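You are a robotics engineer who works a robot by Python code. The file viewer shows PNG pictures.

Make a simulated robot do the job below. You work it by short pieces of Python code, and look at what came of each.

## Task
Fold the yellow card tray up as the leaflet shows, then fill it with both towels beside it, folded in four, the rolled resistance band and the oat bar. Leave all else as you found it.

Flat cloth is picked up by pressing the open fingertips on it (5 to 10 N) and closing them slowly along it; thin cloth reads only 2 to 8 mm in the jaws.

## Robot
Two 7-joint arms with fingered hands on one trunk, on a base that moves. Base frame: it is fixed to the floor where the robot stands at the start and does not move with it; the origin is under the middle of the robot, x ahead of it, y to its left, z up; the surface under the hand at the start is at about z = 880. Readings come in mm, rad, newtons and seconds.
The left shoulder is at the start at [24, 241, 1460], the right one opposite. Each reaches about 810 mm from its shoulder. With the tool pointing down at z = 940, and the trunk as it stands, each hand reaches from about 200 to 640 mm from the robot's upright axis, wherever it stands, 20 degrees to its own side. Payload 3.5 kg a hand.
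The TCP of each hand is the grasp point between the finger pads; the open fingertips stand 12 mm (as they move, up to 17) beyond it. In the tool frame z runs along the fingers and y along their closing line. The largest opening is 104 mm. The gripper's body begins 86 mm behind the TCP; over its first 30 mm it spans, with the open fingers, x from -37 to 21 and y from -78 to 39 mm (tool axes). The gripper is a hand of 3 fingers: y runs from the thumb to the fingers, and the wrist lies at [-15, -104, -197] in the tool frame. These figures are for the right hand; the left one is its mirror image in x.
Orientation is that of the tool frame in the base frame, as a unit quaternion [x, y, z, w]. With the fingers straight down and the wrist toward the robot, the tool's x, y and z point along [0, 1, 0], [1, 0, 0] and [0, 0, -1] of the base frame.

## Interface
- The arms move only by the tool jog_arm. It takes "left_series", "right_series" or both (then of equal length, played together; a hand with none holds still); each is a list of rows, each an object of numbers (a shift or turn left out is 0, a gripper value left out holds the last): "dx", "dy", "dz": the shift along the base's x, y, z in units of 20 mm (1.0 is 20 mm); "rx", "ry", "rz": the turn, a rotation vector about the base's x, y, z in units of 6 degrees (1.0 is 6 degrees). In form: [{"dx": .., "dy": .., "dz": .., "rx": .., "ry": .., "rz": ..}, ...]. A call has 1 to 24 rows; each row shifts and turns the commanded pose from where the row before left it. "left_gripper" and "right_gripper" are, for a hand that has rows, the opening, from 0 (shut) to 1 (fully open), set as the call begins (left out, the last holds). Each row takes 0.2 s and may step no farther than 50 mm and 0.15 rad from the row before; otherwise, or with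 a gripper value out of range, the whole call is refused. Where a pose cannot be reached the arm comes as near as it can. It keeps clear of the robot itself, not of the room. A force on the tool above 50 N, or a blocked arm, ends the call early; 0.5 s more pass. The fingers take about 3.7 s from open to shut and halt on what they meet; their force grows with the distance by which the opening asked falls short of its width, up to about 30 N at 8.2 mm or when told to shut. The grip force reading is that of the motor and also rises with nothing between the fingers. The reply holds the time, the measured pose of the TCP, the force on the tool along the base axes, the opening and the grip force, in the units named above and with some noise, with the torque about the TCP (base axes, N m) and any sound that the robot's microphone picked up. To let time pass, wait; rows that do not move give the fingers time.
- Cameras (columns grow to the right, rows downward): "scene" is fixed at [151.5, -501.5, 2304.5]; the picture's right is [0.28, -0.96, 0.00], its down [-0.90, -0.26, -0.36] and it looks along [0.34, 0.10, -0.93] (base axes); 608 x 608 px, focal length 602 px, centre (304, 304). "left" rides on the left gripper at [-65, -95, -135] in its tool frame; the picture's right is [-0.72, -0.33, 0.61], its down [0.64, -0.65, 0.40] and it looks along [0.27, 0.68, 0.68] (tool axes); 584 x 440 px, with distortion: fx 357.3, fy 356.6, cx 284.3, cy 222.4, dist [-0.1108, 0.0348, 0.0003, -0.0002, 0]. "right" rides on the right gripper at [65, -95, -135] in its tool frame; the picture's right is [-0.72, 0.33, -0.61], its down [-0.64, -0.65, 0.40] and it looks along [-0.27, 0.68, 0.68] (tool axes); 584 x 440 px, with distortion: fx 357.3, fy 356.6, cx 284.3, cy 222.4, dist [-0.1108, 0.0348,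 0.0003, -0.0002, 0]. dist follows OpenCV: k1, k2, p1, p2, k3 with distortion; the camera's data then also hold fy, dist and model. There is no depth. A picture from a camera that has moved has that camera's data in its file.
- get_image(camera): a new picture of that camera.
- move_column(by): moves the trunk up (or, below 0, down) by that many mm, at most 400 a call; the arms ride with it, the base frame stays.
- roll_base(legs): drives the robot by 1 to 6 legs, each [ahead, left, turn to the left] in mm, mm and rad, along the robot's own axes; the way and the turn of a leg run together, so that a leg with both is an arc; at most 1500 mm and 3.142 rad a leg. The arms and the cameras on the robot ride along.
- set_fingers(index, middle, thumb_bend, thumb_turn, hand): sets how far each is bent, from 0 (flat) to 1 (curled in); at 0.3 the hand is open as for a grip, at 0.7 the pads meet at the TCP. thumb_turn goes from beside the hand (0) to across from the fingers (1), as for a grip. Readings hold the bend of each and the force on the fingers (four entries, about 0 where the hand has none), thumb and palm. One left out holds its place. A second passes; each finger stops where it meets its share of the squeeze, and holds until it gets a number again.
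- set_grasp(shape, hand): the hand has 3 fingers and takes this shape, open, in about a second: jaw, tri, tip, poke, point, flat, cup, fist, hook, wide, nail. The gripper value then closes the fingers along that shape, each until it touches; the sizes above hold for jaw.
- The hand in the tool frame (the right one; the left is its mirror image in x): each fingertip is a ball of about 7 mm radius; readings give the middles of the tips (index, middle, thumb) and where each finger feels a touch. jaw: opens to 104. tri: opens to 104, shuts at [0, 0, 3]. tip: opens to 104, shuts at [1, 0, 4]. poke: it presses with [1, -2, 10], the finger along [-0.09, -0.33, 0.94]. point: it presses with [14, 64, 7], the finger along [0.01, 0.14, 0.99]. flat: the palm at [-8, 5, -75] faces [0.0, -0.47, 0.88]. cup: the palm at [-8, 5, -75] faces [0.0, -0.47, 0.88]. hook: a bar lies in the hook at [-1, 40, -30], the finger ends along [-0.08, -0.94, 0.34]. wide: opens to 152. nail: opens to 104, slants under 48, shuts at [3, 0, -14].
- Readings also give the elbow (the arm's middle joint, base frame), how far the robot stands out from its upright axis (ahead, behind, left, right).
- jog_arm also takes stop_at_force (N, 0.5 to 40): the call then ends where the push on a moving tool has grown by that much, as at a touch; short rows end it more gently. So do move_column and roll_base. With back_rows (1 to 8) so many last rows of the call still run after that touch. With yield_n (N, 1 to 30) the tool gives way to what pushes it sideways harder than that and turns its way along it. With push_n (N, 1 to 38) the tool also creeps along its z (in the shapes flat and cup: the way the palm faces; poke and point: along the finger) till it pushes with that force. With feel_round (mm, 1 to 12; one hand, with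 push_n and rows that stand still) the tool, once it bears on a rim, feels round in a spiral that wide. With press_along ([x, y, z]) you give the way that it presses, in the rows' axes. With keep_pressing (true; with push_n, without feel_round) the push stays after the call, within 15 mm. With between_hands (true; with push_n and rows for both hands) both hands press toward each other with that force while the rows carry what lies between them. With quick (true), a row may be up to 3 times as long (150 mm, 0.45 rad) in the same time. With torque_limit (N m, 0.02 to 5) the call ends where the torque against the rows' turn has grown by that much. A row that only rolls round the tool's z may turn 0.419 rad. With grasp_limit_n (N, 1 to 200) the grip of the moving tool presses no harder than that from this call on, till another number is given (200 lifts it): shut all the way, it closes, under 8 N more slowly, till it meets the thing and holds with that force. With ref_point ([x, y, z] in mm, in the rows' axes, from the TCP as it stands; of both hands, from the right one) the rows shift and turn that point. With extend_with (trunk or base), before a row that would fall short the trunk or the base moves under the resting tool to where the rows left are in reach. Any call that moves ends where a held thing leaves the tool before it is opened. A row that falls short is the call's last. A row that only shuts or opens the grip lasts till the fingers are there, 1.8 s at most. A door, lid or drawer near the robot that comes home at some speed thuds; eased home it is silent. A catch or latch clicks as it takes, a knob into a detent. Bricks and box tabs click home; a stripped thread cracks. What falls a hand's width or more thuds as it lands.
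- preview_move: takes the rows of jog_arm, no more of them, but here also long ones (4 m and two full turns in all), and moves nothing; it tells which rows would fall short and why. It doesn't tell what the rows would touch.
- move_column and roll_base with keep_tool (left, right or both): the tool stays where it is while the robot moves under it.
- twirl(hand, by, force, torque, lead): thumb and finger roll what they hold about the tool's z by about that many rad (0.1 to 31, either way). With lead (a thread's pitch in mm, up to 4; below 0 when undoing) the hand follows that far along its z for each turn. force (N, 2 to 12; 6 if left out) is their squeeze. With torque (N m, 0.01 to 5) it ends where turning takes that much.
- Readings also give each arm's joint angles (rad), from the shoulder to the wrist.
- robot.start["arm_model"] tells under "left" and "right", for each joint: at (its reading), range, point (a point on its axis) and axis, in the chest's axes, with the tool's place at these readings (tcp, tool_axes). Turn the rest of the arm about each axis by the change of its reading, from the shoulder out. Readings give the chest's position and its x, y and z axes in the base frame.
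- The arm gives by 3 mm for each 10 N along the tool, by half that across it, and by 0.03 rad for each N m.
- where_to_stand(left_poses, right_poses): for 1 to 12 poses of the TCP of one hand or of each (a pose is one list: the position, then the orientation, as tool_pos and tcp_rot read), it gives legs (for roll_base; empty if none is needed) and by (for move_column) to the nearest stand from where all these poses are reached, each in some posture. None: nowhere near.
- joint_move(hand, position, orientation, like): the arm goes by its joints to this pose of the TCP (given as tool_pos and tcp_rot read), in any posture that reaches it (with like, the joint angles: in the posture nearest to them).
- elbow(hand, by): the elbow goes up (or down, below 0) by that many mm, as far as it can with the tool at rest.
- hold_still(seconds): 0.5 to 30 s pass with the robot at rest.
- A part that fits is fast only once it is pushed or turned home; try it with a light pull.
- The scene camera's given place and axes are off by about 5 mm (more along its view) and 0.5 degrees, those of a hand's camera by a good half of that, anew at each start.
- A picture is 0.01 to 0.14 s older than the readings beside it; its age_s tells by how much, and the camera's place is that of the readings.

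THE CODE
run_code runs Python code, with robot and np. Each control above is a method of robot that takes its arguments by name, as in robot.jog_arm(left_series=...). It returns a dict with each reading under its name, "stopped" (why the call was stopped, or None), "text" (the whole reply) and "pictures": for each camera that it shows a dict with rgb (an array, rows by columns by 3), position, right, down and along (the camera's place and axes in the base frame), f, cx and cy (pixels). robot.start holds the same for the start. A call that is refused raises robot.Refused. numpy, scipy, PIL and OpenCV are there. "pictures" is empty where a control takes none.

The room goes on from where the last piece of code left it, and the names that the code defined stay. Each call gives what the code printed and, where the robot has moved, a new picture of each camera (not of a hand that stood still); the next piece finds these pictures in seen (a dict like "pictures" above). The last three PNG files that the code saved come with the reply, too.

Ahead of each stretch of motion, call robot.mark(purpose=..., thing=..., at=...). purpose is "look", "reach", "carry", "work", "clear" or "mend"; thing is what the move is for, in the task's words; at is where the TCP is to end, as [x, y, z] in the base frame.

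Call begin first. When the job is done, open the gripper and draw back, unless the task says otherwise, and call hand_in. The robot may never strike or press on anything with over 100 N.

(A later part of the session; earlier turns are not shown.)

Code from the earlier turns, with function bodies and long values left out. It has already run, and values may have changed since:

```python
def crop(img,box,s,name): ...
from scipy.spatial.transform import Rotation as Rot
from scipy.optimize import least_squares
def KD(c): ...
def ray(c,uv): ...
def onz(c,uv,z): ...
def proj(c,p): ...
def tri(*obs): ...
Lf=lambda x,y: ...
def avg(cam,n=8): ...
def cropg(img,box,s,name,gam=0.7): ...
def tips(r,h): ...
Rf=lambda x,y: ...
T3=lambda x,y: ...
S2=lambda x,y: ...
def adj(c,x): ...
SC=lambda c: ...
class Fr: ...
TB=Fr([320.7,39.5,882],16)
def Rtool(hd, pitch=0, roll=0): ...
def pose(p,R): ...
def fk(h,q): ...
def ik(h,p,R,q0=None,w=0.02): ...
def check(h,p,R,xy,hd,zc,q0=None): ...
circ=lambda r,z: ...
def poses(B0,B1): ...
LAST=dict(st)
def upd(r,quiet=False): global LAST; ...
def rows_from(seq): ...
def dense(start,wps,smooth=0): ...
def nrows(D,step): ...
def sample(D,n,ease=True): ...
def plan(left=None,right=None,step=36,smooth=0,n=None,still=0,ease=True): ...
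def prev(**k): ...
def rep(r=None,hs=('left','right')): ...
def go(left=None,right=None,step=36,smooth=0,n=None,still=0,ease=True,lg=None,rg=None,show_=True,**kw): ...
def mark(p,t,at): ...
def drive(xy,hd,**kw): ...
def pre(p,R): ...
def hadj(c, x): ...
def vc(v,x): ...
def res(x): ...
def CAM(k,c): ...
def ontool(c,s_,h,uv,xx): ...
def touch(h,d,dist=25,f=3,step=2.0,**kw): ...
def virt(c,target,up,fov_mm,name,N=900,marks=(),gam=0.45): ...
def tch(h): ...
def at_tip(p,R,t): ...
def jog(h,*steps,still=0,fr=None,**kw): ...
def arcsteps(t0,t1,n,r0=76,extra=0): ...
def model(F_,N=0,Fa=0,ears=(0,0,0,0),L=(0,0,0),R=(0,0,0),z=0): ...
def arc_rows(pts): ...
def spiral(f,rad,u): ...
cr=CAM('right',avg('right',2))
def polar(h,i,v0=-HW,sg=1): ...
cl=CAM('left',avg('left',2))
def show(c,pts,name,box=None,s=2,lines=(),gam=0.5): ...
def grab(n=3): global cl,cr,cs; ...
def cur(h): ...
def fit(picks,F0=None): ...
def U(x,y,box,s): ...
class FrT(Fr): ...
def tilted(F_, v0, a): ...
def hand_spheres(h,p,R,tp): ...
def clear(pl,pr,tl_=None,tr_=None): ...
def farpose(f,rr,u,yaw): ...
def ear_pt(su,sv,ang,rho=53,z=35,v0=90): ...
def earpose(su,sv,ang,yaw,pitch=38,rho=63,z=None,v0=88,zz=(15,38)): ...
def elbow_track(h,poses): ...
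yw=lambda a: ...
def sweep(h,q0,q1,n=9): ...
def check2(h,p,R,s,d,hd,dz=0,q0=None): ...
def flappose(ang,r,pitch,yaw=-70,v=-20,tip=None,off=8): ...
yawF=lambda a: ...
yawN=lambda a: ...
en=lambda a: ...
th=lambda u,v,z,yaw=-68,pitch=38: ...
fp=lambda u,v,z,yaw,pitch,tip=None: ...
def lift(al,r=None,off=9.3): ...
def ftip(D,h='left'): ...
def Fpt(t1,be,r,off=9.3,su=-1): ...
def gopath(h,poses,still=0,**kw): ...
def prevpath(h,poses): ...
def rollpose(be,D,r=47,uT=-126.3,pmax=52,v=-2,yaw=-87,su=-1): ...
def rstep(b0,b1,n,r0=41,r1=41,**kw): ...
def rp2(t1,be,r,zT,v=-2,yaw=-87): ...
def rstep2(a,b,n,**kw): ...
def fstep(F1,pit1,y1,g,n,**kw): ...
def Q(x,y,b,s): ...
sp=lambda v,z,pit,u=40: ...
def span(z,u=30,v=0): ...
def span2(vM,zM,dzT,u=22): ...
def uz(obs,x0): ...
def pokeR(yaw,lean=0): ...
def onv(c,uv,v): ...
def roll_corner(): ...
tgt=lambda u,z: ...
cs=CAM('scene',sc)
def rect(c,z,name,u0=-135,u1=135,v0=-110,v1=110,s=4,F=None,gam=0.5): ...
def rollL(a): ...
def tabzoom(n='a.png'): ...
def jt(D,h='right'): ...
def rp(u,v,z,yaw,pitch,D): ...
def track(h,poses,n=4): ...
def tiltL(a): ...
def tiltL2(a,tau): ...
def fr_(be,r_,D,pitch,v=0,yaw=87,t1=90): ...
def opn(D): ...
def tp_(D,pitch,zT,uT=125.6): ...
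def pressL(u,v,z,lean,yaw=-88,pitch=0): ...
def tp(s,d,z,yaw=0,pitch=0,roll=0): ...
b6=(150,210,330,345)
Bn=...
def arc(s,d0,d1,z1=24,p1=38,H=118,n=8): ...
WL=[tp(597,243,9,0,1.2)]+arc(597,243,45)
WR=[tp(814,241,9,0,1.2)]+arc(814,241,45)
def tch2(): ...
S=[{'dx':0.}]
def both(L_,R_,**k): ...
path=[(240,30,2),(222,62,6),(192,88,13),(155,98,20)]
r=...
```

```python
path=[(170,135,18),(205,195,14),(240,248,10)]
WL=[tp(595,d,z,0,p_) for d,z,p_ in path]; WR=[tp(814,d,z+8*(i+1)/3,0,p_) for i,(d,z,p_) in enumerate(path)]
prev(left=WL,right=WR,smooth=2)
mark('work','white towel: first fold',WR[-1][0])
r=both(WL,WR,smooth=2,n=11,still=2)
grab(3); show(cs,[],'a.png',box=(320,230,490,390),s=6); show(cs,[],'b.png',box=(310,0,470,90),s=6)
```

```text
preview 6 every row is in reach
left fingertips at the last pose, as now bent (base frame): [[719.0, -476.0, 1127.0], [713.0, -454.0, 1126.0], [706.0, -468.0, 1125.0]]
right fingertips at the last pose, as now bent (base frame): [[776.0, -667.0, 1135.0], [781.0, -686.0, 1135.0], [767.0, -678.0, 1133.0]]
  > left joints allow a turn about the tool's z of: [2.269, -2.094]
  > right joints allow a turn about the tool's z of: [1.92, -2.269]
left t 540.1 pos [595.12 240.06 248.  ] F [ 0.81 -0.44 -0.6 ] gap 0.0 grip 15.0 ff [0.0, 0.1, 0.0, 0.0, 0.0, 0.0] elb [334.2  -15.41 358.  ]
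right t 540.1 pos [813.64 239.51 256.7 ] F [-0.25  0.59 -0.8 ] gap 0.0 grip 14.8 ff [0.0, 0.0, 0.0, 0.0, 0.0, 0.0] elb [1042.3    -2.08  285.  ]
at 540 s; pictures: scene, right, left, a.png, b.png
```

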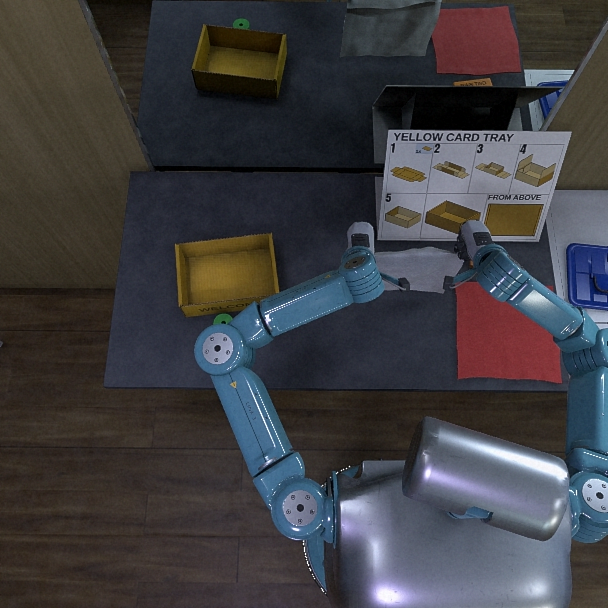

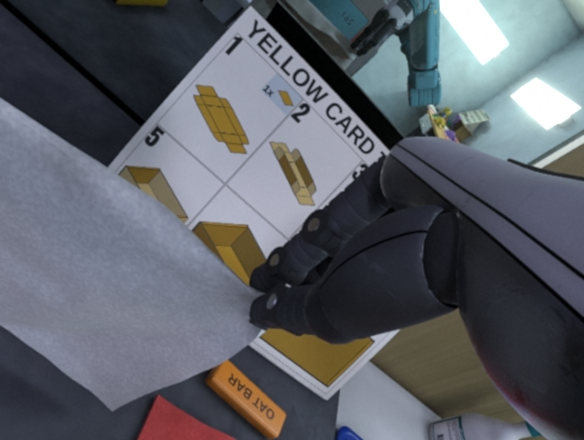

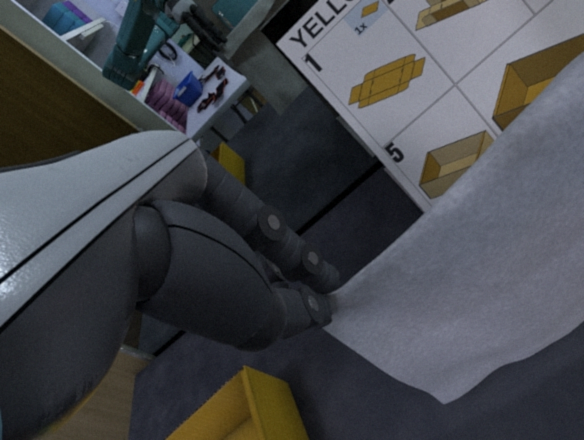

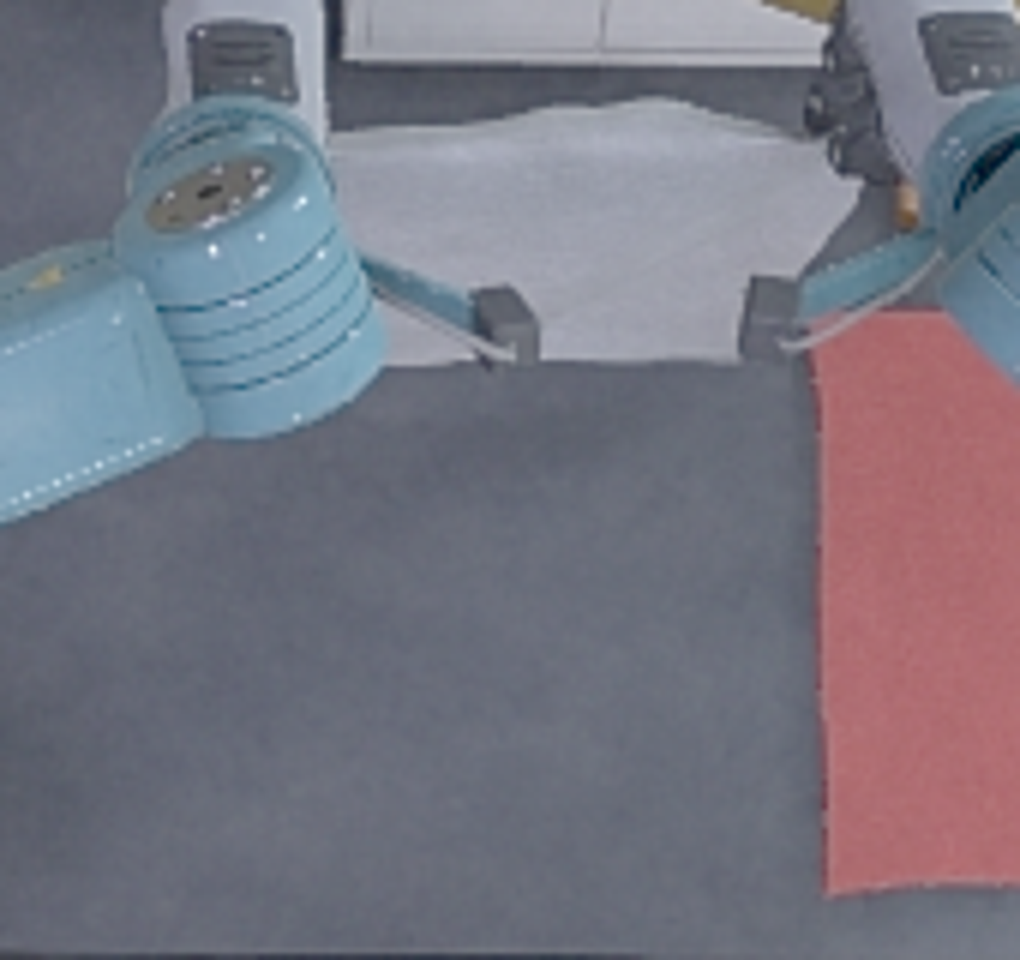

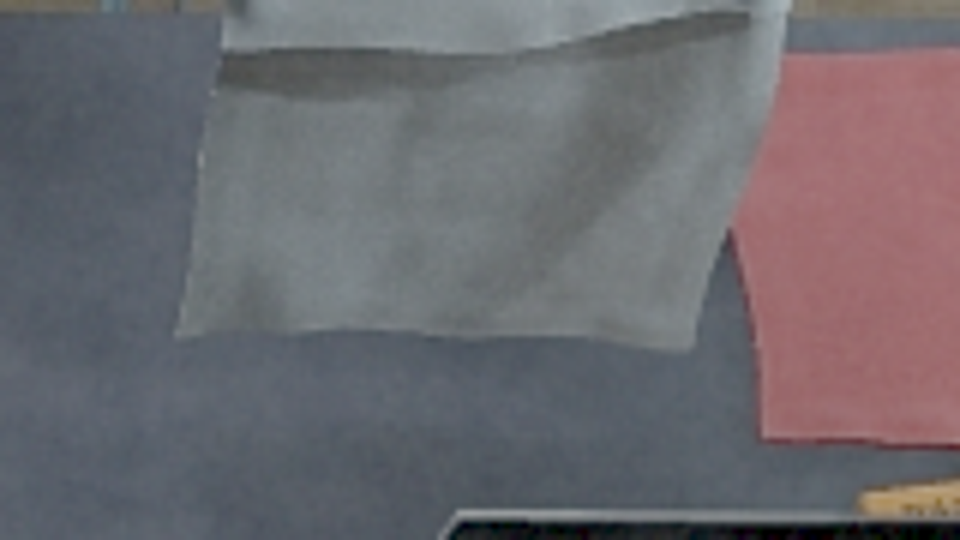

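```python
bm=(310,0,470,90)
def mcam(c,x):
    n=Rot.from_euler('zx',[x[1],0],degrees=True).apply(TB.v); n=n+np.array([0,0,x[2]*0.0175]); n/=np.linalg.norm(n); o=TB.w(600,x[0],0); M=np.eye(3)-2*np.outer(n,n)
    return {**c,'position':o+M@(c['position']-o),'right':M@c['right'],'down':M@c['down'],'along':M@c['along']}
obs=[((862,273,1),Q(762,438,bm,6)),((578,272.5,1),(342,72.5)),((1110,262,1),(520.5,72)),((847,20,1),(428.5,8))]
s=least_squares(lambda x:np.concatenate([proj(mcam(cs,x),TB.w(p))[0]-uv for p,uv in obs])*np.repeat([1,.5,.5,.5],2),[600,0,0.]); XM=s.x; print(XM,s.fun)
cm=mcam(cs,XM)
for nm,c,a,b in (('left',cl,(446,404),(176,337)),('right',cr,(113,410),(695,350))):
    x,e=tri((c,a),(cm,Q(*b,bm,6))); print(nm,TB.l(x),e)
```

```text
[609.13  -0.69  -0.52] [ 0.4   0.39 -0.75 -0.87  0.23 -0.08 -0.51  0.12]
left [572.95 241.08  26.51] [1.27 1.27]
right [825.91 233.43  17.67] [0.8 0.8]
at 540 s; pictures: none, as the robot has not moved
```

```python
path=[(238,228,10),(226,212,10),(200,190,10),(150,143,10),(96,90,10)]
WL=[tp(595,d,z,0,p_) for d,z,p_ in path]; WR=[tp(814,d+2,z+16,0,p_) for d,z,p_ in path]
prev(left=WL,right=WR,smooth=2)
mark('work','white towel: first fold',WR[-1][0])
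r=both(WL,WR,smooth=2,n=14,still=1)
grab(3); im=rect(cs,0,'a.png',540,900,-30,330,s=3,F=TB,gam=0.8); show(cs,[],'b.png',box=(310,0,470,90),s=6)
```

```text
preview 8 every row is in reach
left fingertips at the last pose, as now bent (base frame): [[580.0, -516.0, 969.0], [575.0, -494.0, 968.0], [568.0, -508.0, 967.0]]
right fingertips at the last pose, as now bent (base frame): [[640.0, -707.0, 984.0], [645.0, -726.0, 984.0], [631.0, -718.0, 982.0]]
  > left joints allow a turn about the tool's z of: [4.538, -1.222]
  > right joints allow a turn about the tool's z of: [0.175, -4.538]
left t 544.7 pos [595.11  95.98  90.  ] F [1.03 0.33 0.6 ] gap 0.0 grip 14.7 ff [0.0, 0.0, 0.0, 0.0, 0.1, 0.1] elb [300.24 -50.41 270.  ]
right t 544.7 pos [814.07  98.43 105.7 ] F [-1.3   0.17  0.4 ] gap 0.0 grip 15.1 ff [0.0, 0.0, 0.0, 0.1, 0.1, 0.0] elb [1092.1   -71.49  188.  ]
at 545 s; pictures: scene, right, left, a.png, b.png
```

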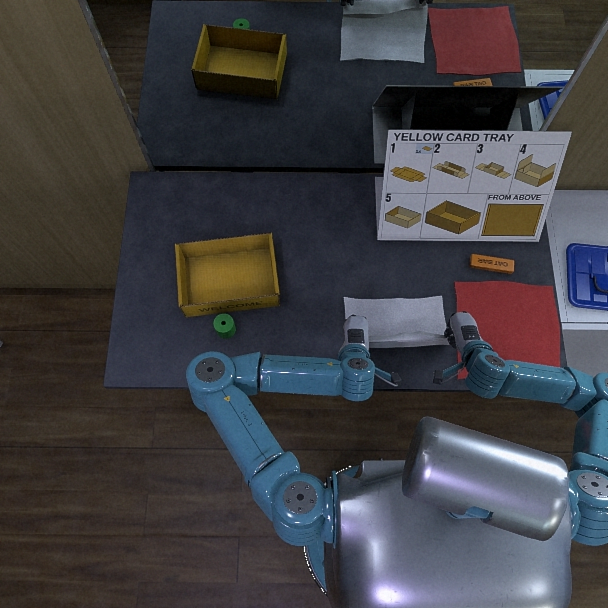

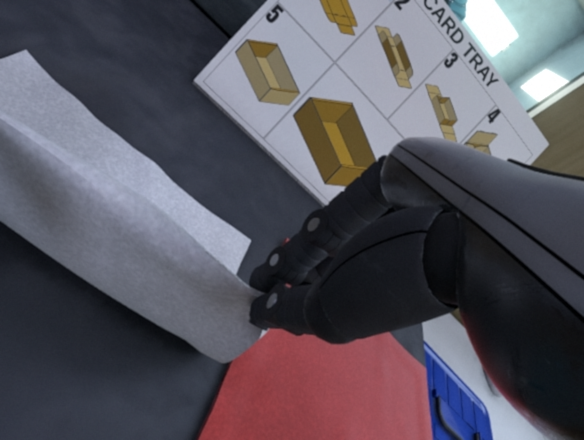

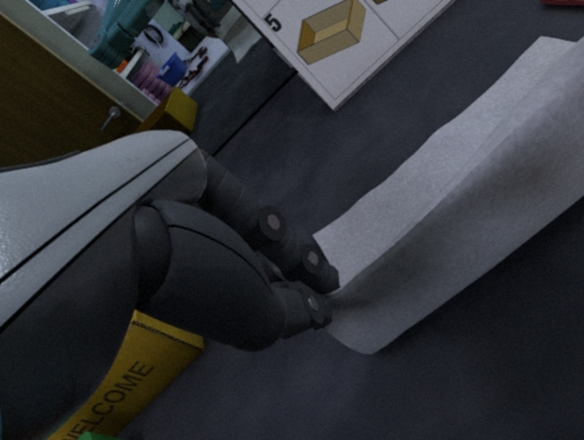

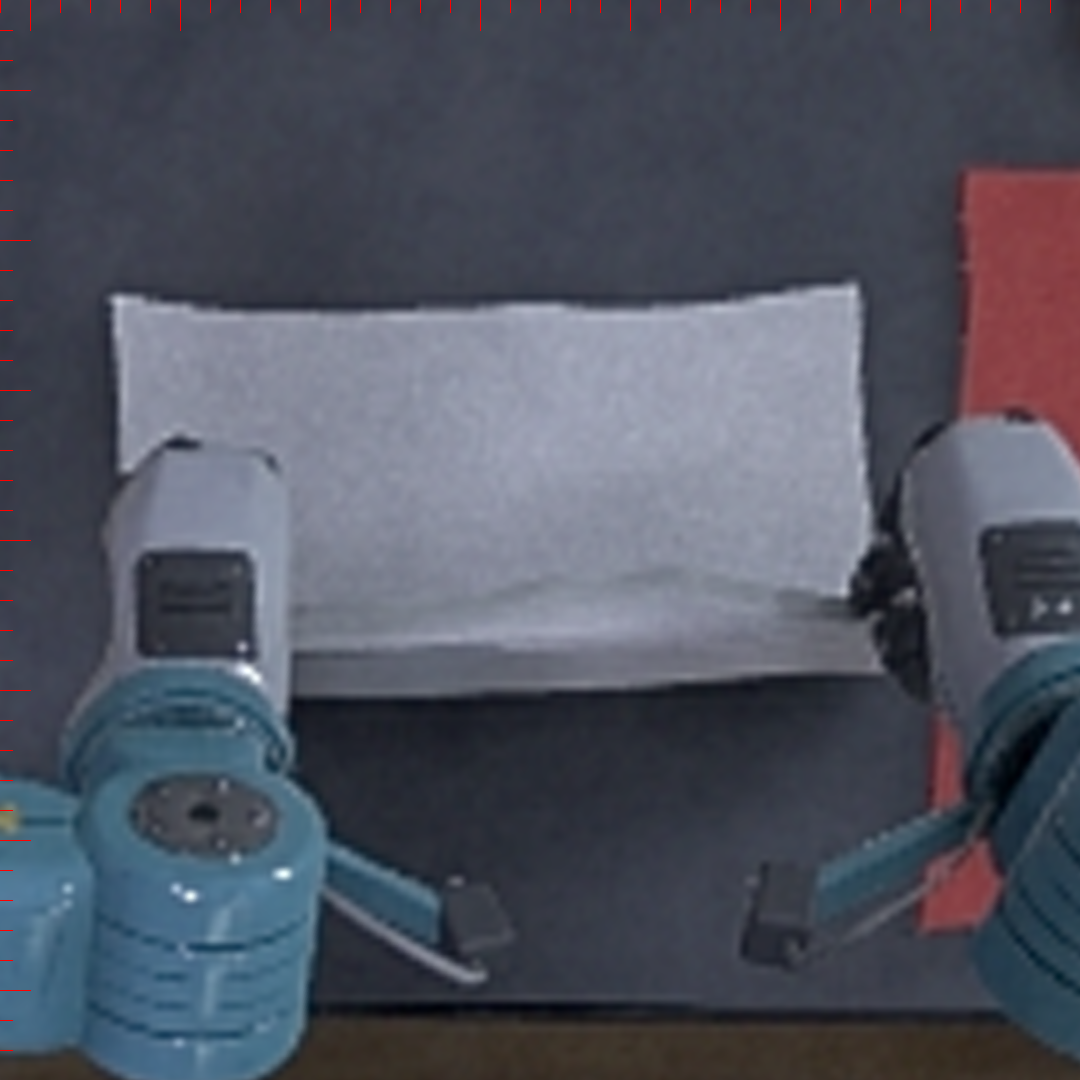

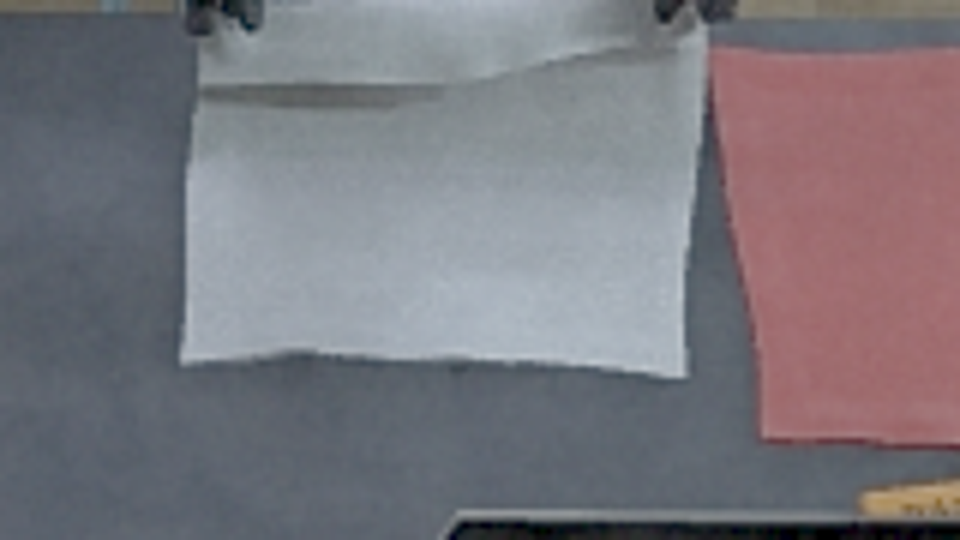

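```python
def arcf(s0,s1,dc,r_,zend,pend,angs=(72,52,33,18)):
    out=[tp(s0+(s1-s0)*(90-a)/80,dc+r_*np.cos(np.radians(a)),5+r_*np.sin(np.radians(a))*0.93,0,10+(pend-10)*(90-a)/72) for a in angs]
    return out+[tp(s1,dc+r_,zend,0,pend)]
WL=arcf(595,595,106,92,19,24); WR=arcf(814,810,109,108,19,24)
mark('work','white towel: first fold',WR[-1][0])
r=both(WL,WR,smooth=2,n=12,still=1)
grab(3); im=rect(cs,4,'a.png',540,900,-30,330,s=3,F=TB,gam=0.8); show(cs,[],'b.png',box=(310,0,470,90),s=6)
```

```text
> left joints allow a turn about the tool's z of: [1.571, -1.745]
  > right joints allow a turn about the tool's z of: [2.793, -1.396]
left t 547.6 pos [594.3  197.65  19.8 ] F [-0.59 -0.97  3.2 ] gap 0.0 grip 15.4 ff [0.0, 0.0, 0.0, 0.0, 0.0, 0.0] elb [321.53 -52.35 231.  ]
right t 547.6 pos [809.34 216.92  21.2 ] F [0.82 0.7  6.2 ] gap 0.0 grip 14.8 ff [0.1, 0.1, 0.0, 0.0, 0.0, 0.0] elb [1075.19  -83.29  162.  ]
at 548 s; pictures: scene, right, left, a.png, b.png
```

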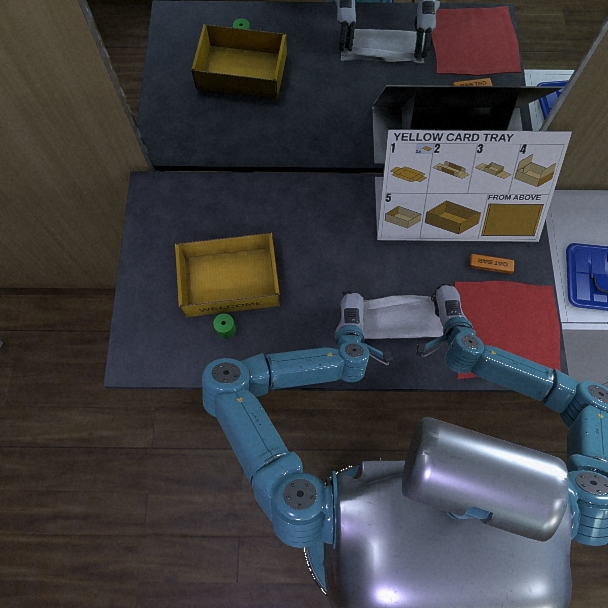

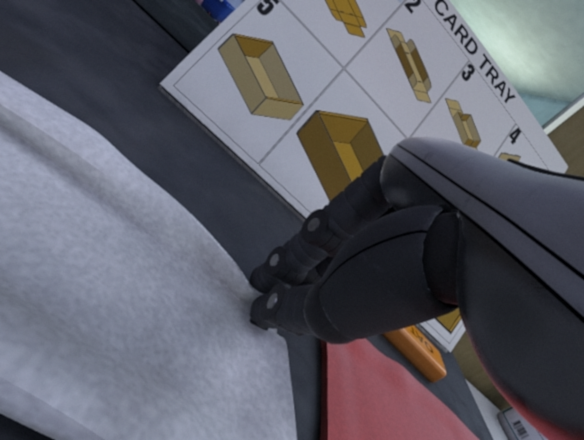

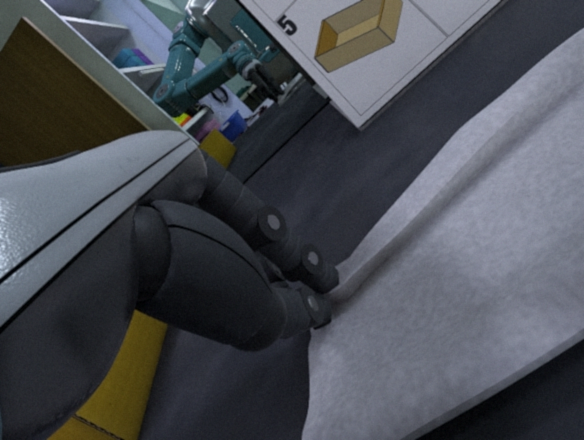

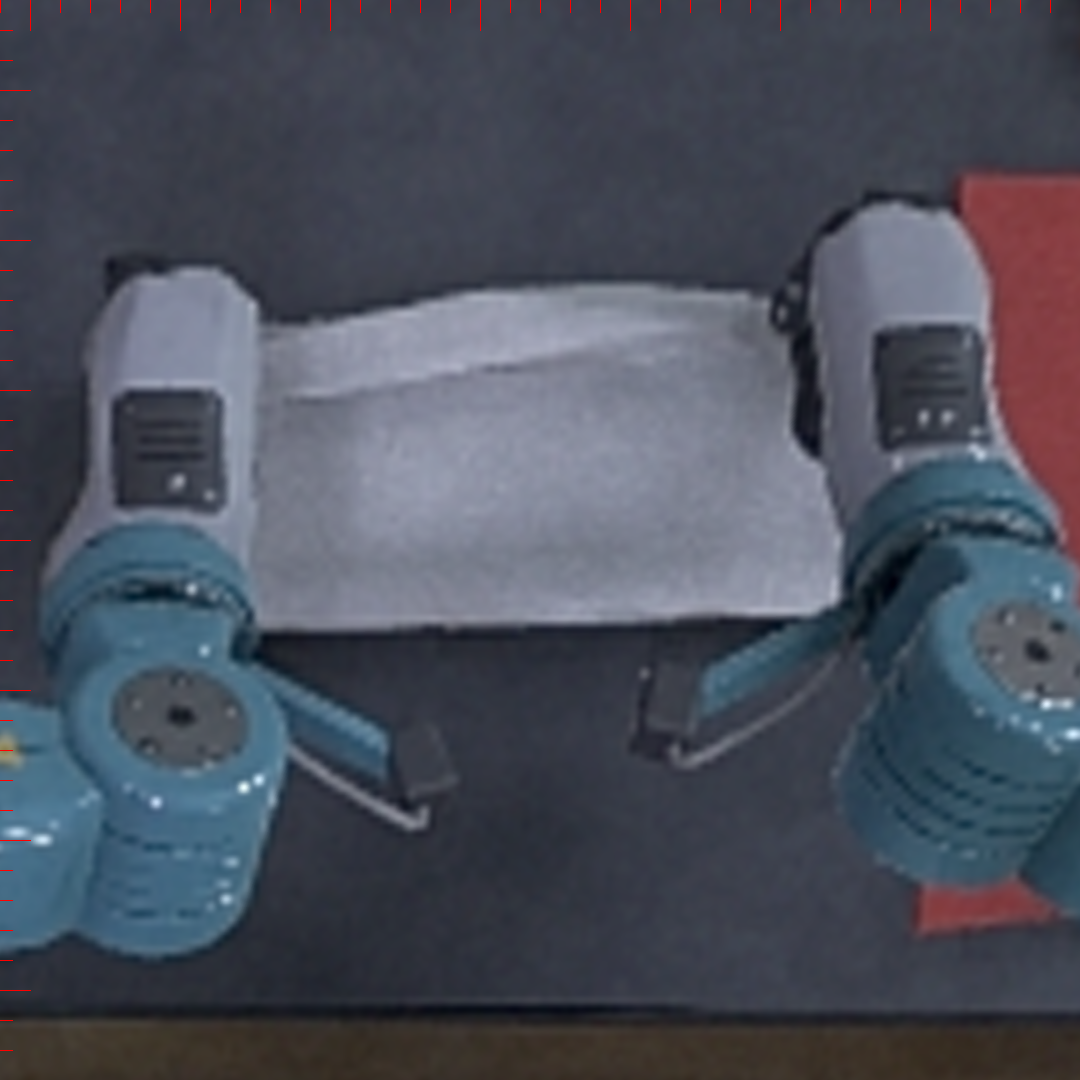

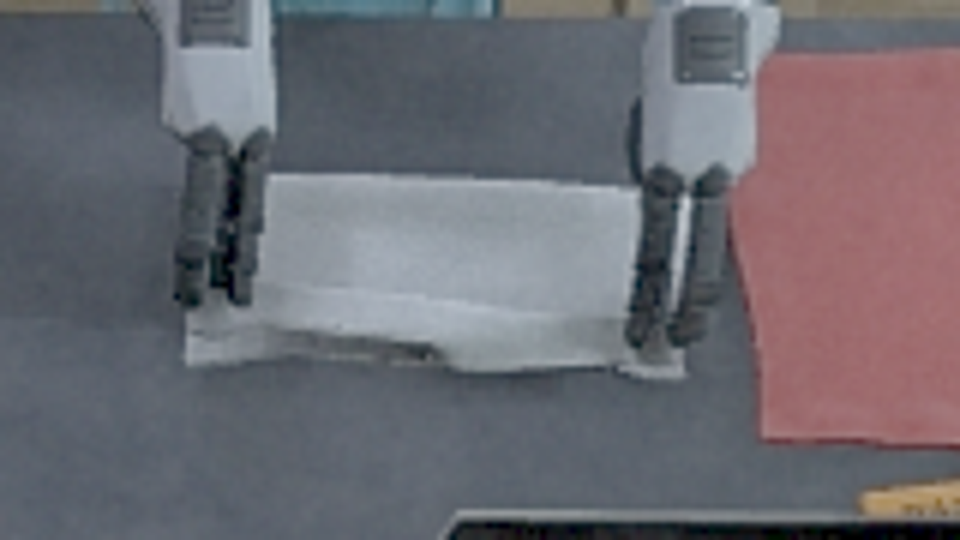

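```python
mark('clear','white towel',TB.w(812,215,90))
r=both([tp(595,204,19,0,12),tp(595,208,18,0,4)],[tp(810,220,20,0,12),tp(810,222,19,0,4)],n=5,lg=26/152,rg=22/104,ease=False)
r=both([tp(594,208,45,0,4),tp(570,200,100,-15,4)],[tp(811,222,45,0,4),tp(835,200,100,10,4)],smooth=2,n=6)
grab(3); im=rect(cs,4,'a.png',540,900,-30,330,s=3,F=TB,gam=0.8); show(cs,[],'b.png',box=(310,0,470,90),s=6)
```

```text
> left joints allow a turn about the tool's z of: [0.873, -2.094]
  > right joints allow a turn about the tool's z of: [1.745, -2.094]
left t 549.1 pos [595.27 207.56  18.8 ] F [-0.19 -0.67  0.8 ] gap 27.7 grip 0.1 ff [0.0, 0.1, 0.0, 0.0, 0.0, 0.1] elb [333.91 -30.94 265.  ]
right t 549.1 pos [811.   221.96  20.2 ] F [0.71 0.32 0.8 ] gap 24.1 grip 0.0 ff [0.0, 0.0, 0.0, 0.1, 0.0, 0.0] elb [1057.92  -49.21  192.  ]
  > left joints allow a turn about the tool's z of: [2.443, -2.618]
  > right joints allow a turn about the tool's z of: [2.443, -2.618]
left t 550.8 pos [569.45 199.88 100.1 ] F [ 0.07 -0.12  0.1 ] gap 24.1 grip 0.2 ff [0.0, 0.0, 0.0, 0.0, 0.1, 0.1] elb [283.2  -51.77 310.  ]
right t 550.8 pos [835.62 200.44  99.1 ] F [-0.22  0.69  0.  ] gap 22.1 grip 0.1 ff [0.0, 0.0, 0.0, 0.0, 0.0, 0.1] elb [1105.58  -53.51  228.  ]
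at 551 s; pictures: scene, right, left, a.png, b.png
```

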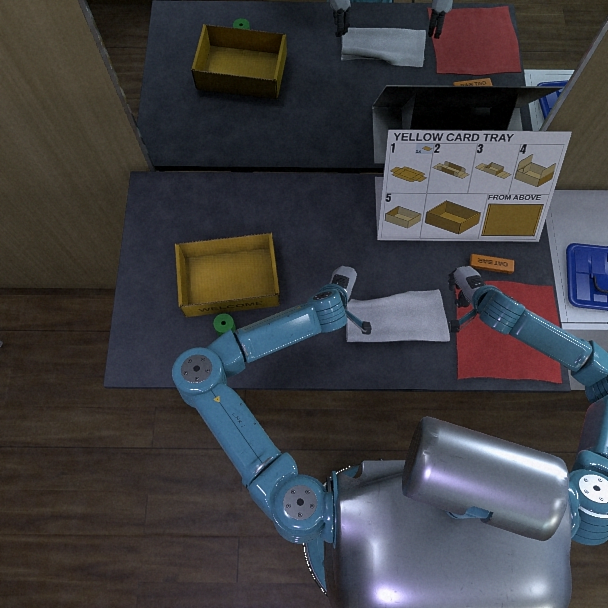

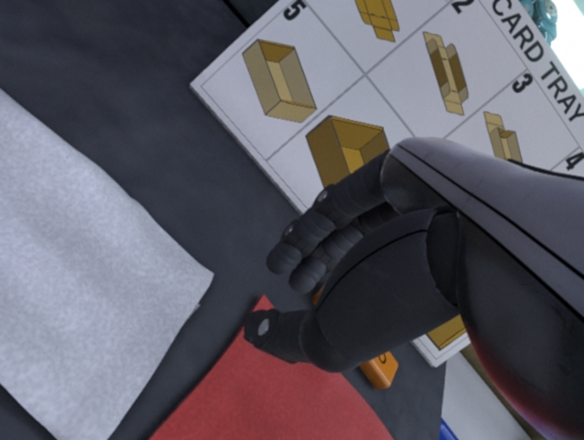

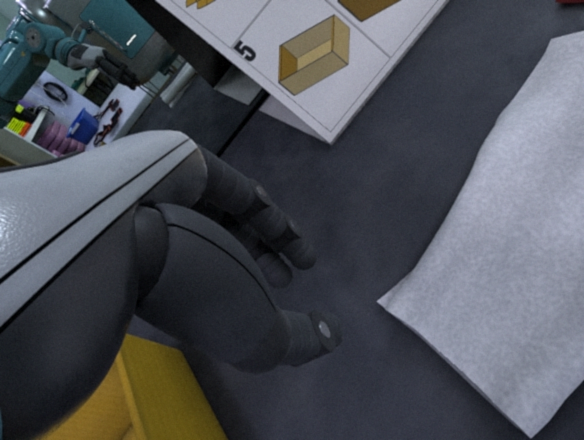

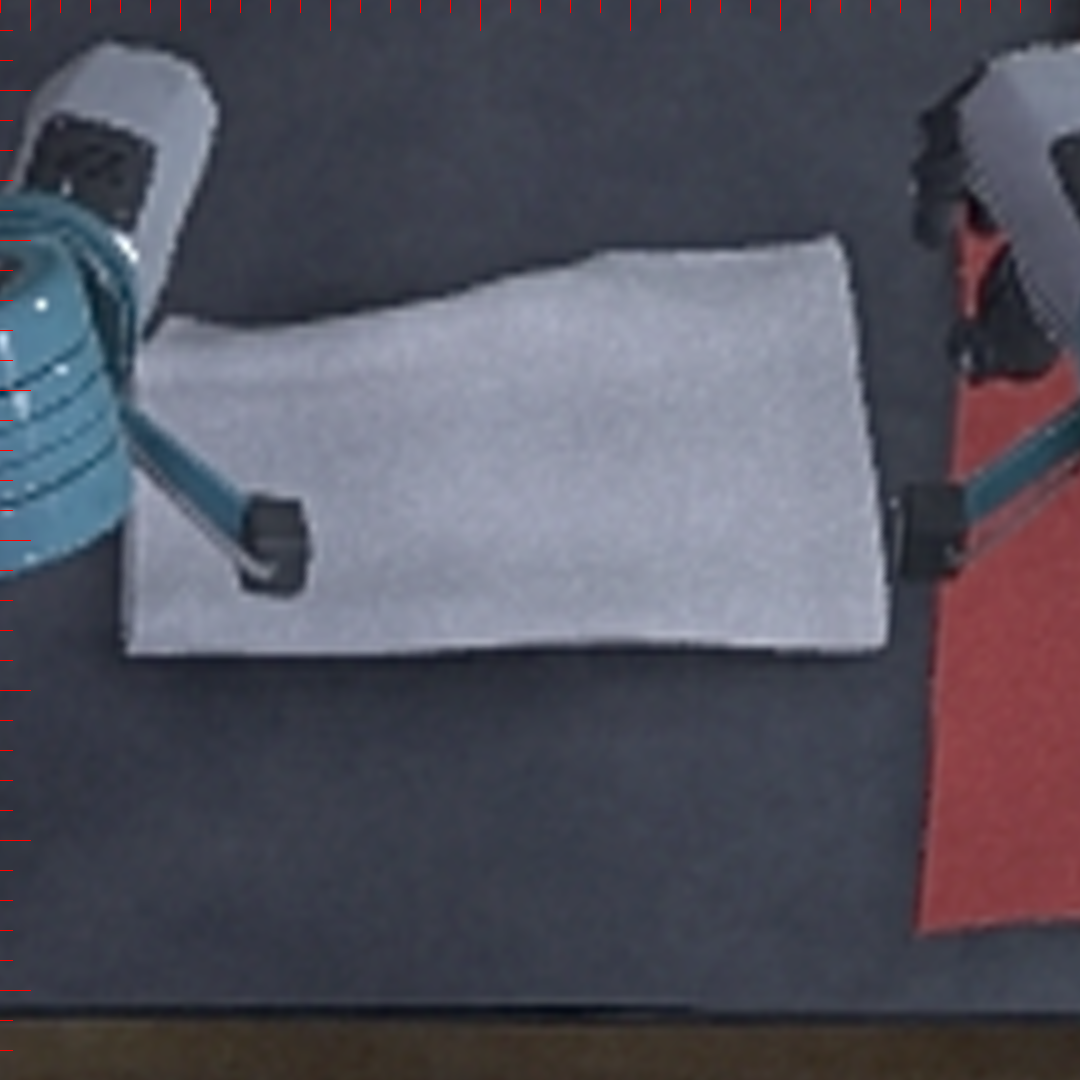

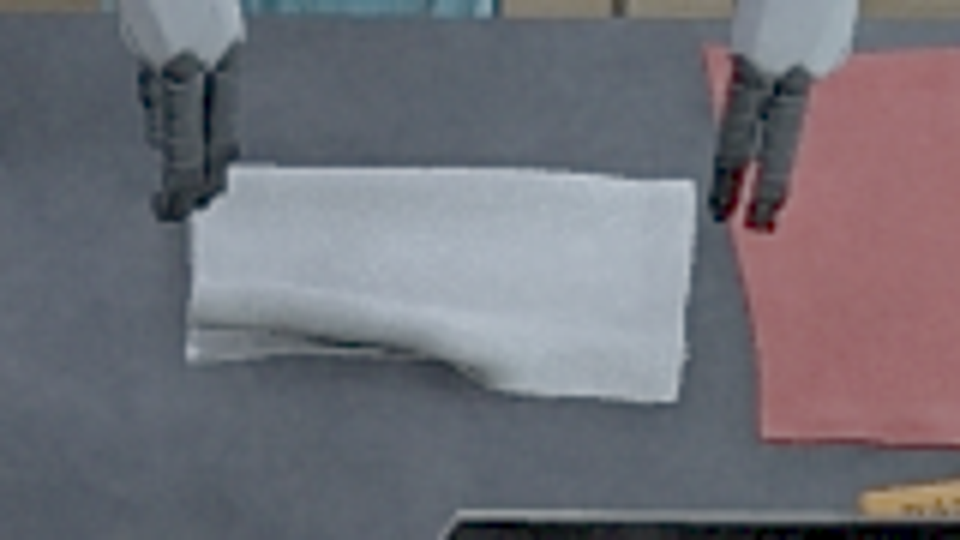

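```python
grab(12)
show(cl,[],'a.png',box=(350,130,584,440),s=4,gam=0.9); show(cs,[],'b.png',box=(332,20,432,72),s=12,gam=1.0)
im=rect(cl,4,'c.png',550,850,90,280,s=4,F=TB,gam=0.9)
```

```text
at 551 s; pictures: a.png, b.png, c.png
```

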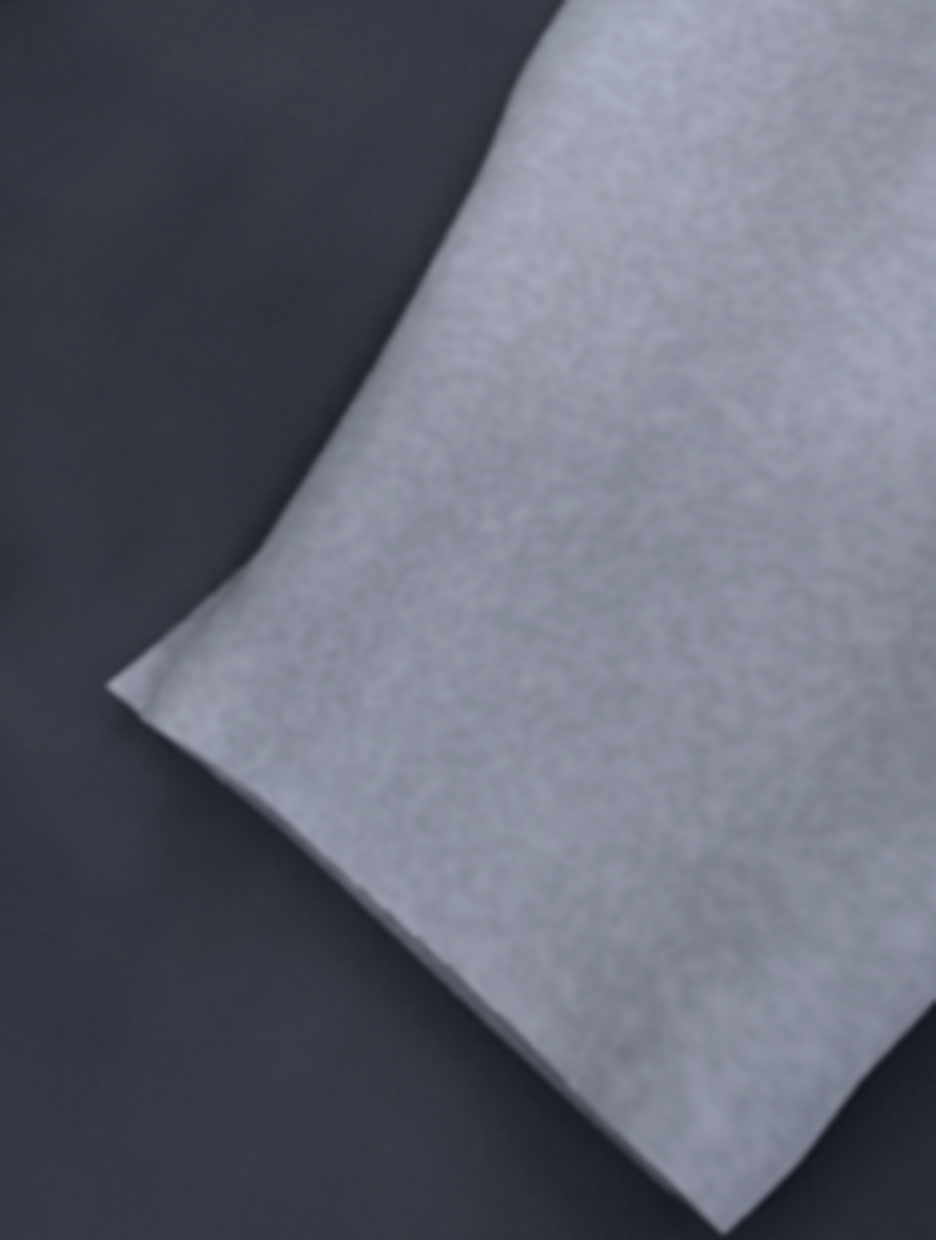

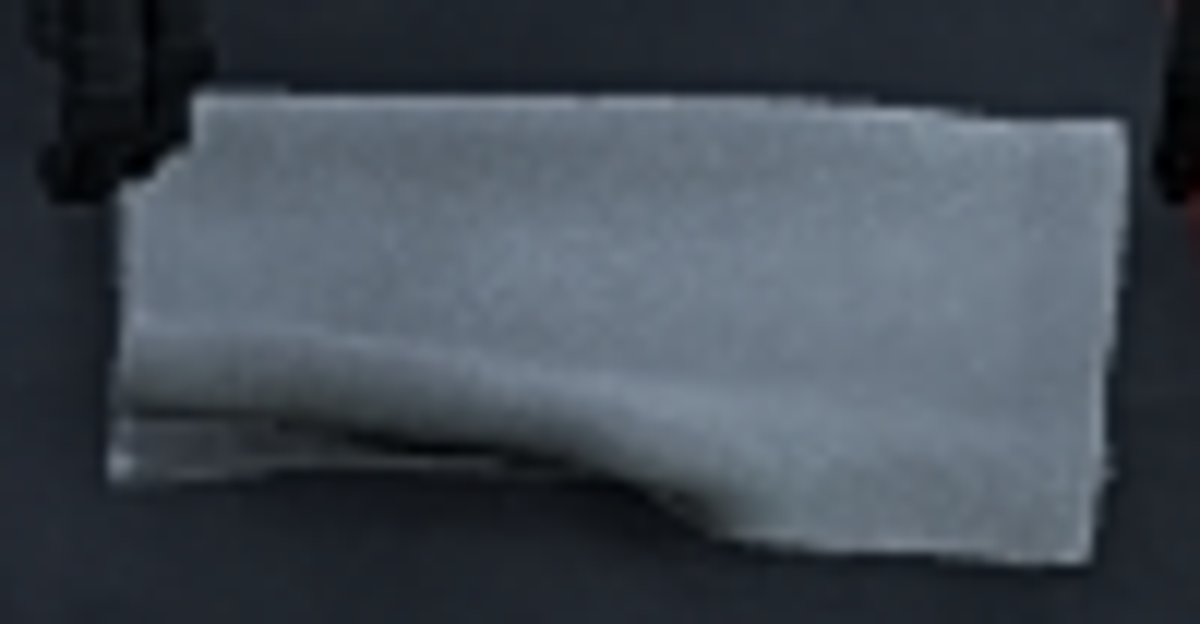

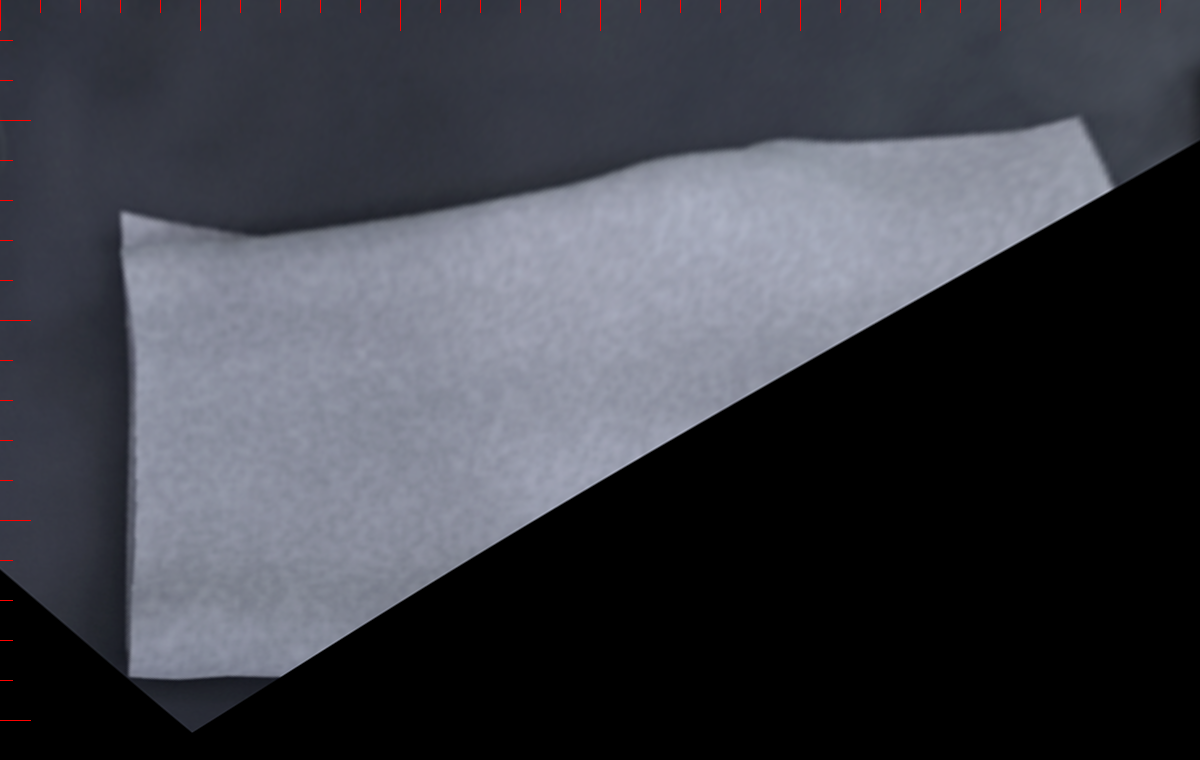

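```python
O55=[[6,35,4],[-11,35,4],[0,-35,3]]; O55L=[[-6,35,4],[11,35,4],[0,-35,3]]
WL=[tp(630,198,90,-60,2),tp(695,196,55,-88,0),tp(705,196,23,-90,0)]
WR=[tp(780,160,90,60,2),tp(715,132,55,88,1),tp(705,129,23,90,1)]
Dl=sample(dense(cur('left'),WL,2),14,True); Dr=sample(dense(cur('right'),WR,2),14,True)
print([float(clear(a,b,O55L,O55)[0]) for a,b in zip(Dl,Dr)])
track('left',WL+[tp(705,196,225,-90,0)]); track('right',WR+[tp(705,129,225,90,0)]); prev(left=WL,right=WR,smooth=2)
print(LAST['left_ft_torque'],LAST['right_ft_torque'])
```

```text
[140.7, 145.4, 155.4, 157.7, 135.1, 113.6, 93.3, 74.6, 57.6, 32.1, 12.4, 15.2, 11.0, 10.0, 9.7]
[ 329.02 -119.67   90.  ] q [ 1.47  0.62 -1.51  1.58  1.49 -0.84 -0.13] err 0.0 0.0 elb [317.01 -29.43 304.18] wr [526.06 155.4  283.46]
[ 393.23 -129.95   55.  ] q [ 1.39  0.31 -1.43  1.16  1.78 -1.04 -0.85] err 0.0 0.0 elb [404.27  -0.4  276.73] wr [590.05 207.39 252.24]
[ 403.15 -131.23   23.  ] q [ 1.34  0.25 -1.44  1.05  1.78 -1.03 -0.95] err 0.0 0.0 elb [423.03  -1.42 260.87] wr [600.52 211.04 220.25]
[ 403.15 -131.23  225.  ] q [ 1.68  0.28 -1.33  1.15  1.9  -1.3  -0.72] err 0.0 0.0 elb [412.99  11.77 363.76] wr [600.51 211.05 422.23]
[ 472.94 -176.51   90.  ] q [ 1.16  0.62 -1.11  1.77  1.2  -1.1  -0.03] err 0.0 0.0 elb [1104.72  -48.2   237.2 ] wr [884.   117.47 283.49]
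[ 404.9  -195.98   55.  ] q [ 1.16  0.41 -1.17  1.54  1.44 -1.15 -0.57] err 0.0 0.0 elb [1044.97  -25.38  223.07] wr [823.43 143.39 250.4 ]
[ 394.59 -197.68   23.  ] q [ 1.12  0.37 -1.2   1.47  1.43 -1.11 -0.65] err 0.0 0.0 elb [1032.96  -28.56  209.66] wr [812.97 144.17 218.4 ]
[ 394.59 -197.68  225.  ] q [ 1.47  0.34 -1.05  1.55  1.62 -1.42 -0.41] err 0.0 0.0 elb [1027.07    8.26  310.37] wr [809.54 144.16 422.25]
preview 16 every row is in reach
left fingertips at the last pose, as now bent (base frame): [[703.0, -605.0, 900.0], [720.0, -601.0, 900.0], [698.0, -564.0, 902.0]]
right fingertips at the last pose, as now bent (base frame): [[628.0, -587.0, 902.0], [644.0, -582.0, 902.0], [644.0, -620.0, 903.0]]
[-0.05, 0.0, -0.01] [-0.04, 0.09, -0.02]
at 551 s; pictures: scene
```

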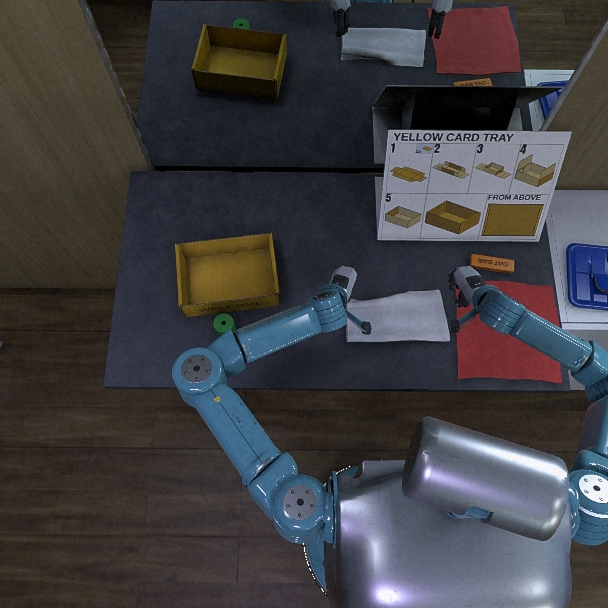

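```python
mark('reach','white towel',WR[-1][0])
r=go(left=WL,right=WR,smooth=2,lg=55/152,rg=55/104,still=2)
def TQ(): return {h:np.array(LAST[h+'_ft_torque'])@TB.M for h in('left','right')}
def FF(): return {h:np.array(LAST.get(h+'_mean force',LAST[h+'_ft_force']))@TB.M for h in('left','right')}
T0=TQ(); F0=FF()
r=upd(robot.jog_arm(left_series=S*7,right_series=S*7,push_n=8)); rep(r); tch2()
T1=TQ(); F1=FF()
for h in T0: print(h,'dT',T1[h]-T0[h],'dF',F1[h]-F0[h])
```

```text
> left joints allow a turn about the tool's z of: [0.349, -1.571]
  > right joints allow a turn about the tool's z of: [2.793, -1.222]
left t 554.7 pos [704.6  196.29  22.1 ] F [-0.85  0.66  0.4 ] gap 53.5 grip 0.0 ff [0.0, 0.1, 0.0, 0.0, 0.1, 0.0] elb [423.77  -0.53 266.  ]
right t 554.7 pos [704.65 128.97  23.3 ] F [0.3  0.33 0.5 ] gap 52.6 grip 0.0 ff [0.1, 0.1, 0.0, 0.0, 0.0, 0.1] elb [1034.18  -26.8   214.  ]
  > left joints allow a turn about the tool's z of: [0.349, -1.571]
  > right joints allow a turn about the tool's z of: [2.269, -1.222]
left t 556.6 pos [705.2  196.22  13.9 ] F [-0.81  0.44  6.8 ] gap 54.6 grip 0.1 ff [0.0, 0.1, 0.0, 0.0, 0.0, 0.0] elb [425.69  -1.08 261.  ]
right t 556.6 pos [704.15 128.7   15.1 ] F [-0.21  0.37  6.4 ] gap 54.9 grip 0.0 ff [0.0, 0.0, 0.0, 0.1, 0.0, 0.0] elb [1031.7   -28.17  211.  ]
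left [] [[738.8, 190.0, 9.9], [739.1, 207.3, 10.5], [669.5, 195.9, 11.5]]
right [] [[670.1, 122.3, 11.8], [669.9, 139.8, 11.2], [740.2, 129.3, 12.2]]
left dT [ 0.07 -0.05 -0.03] dF [-0.22 -0.08  3.92]
right dT [ 0.03 -0.16 -0.01] dF [0.06 0.02 4.3 ]
at 557 s; pictures: scene, right, left
```

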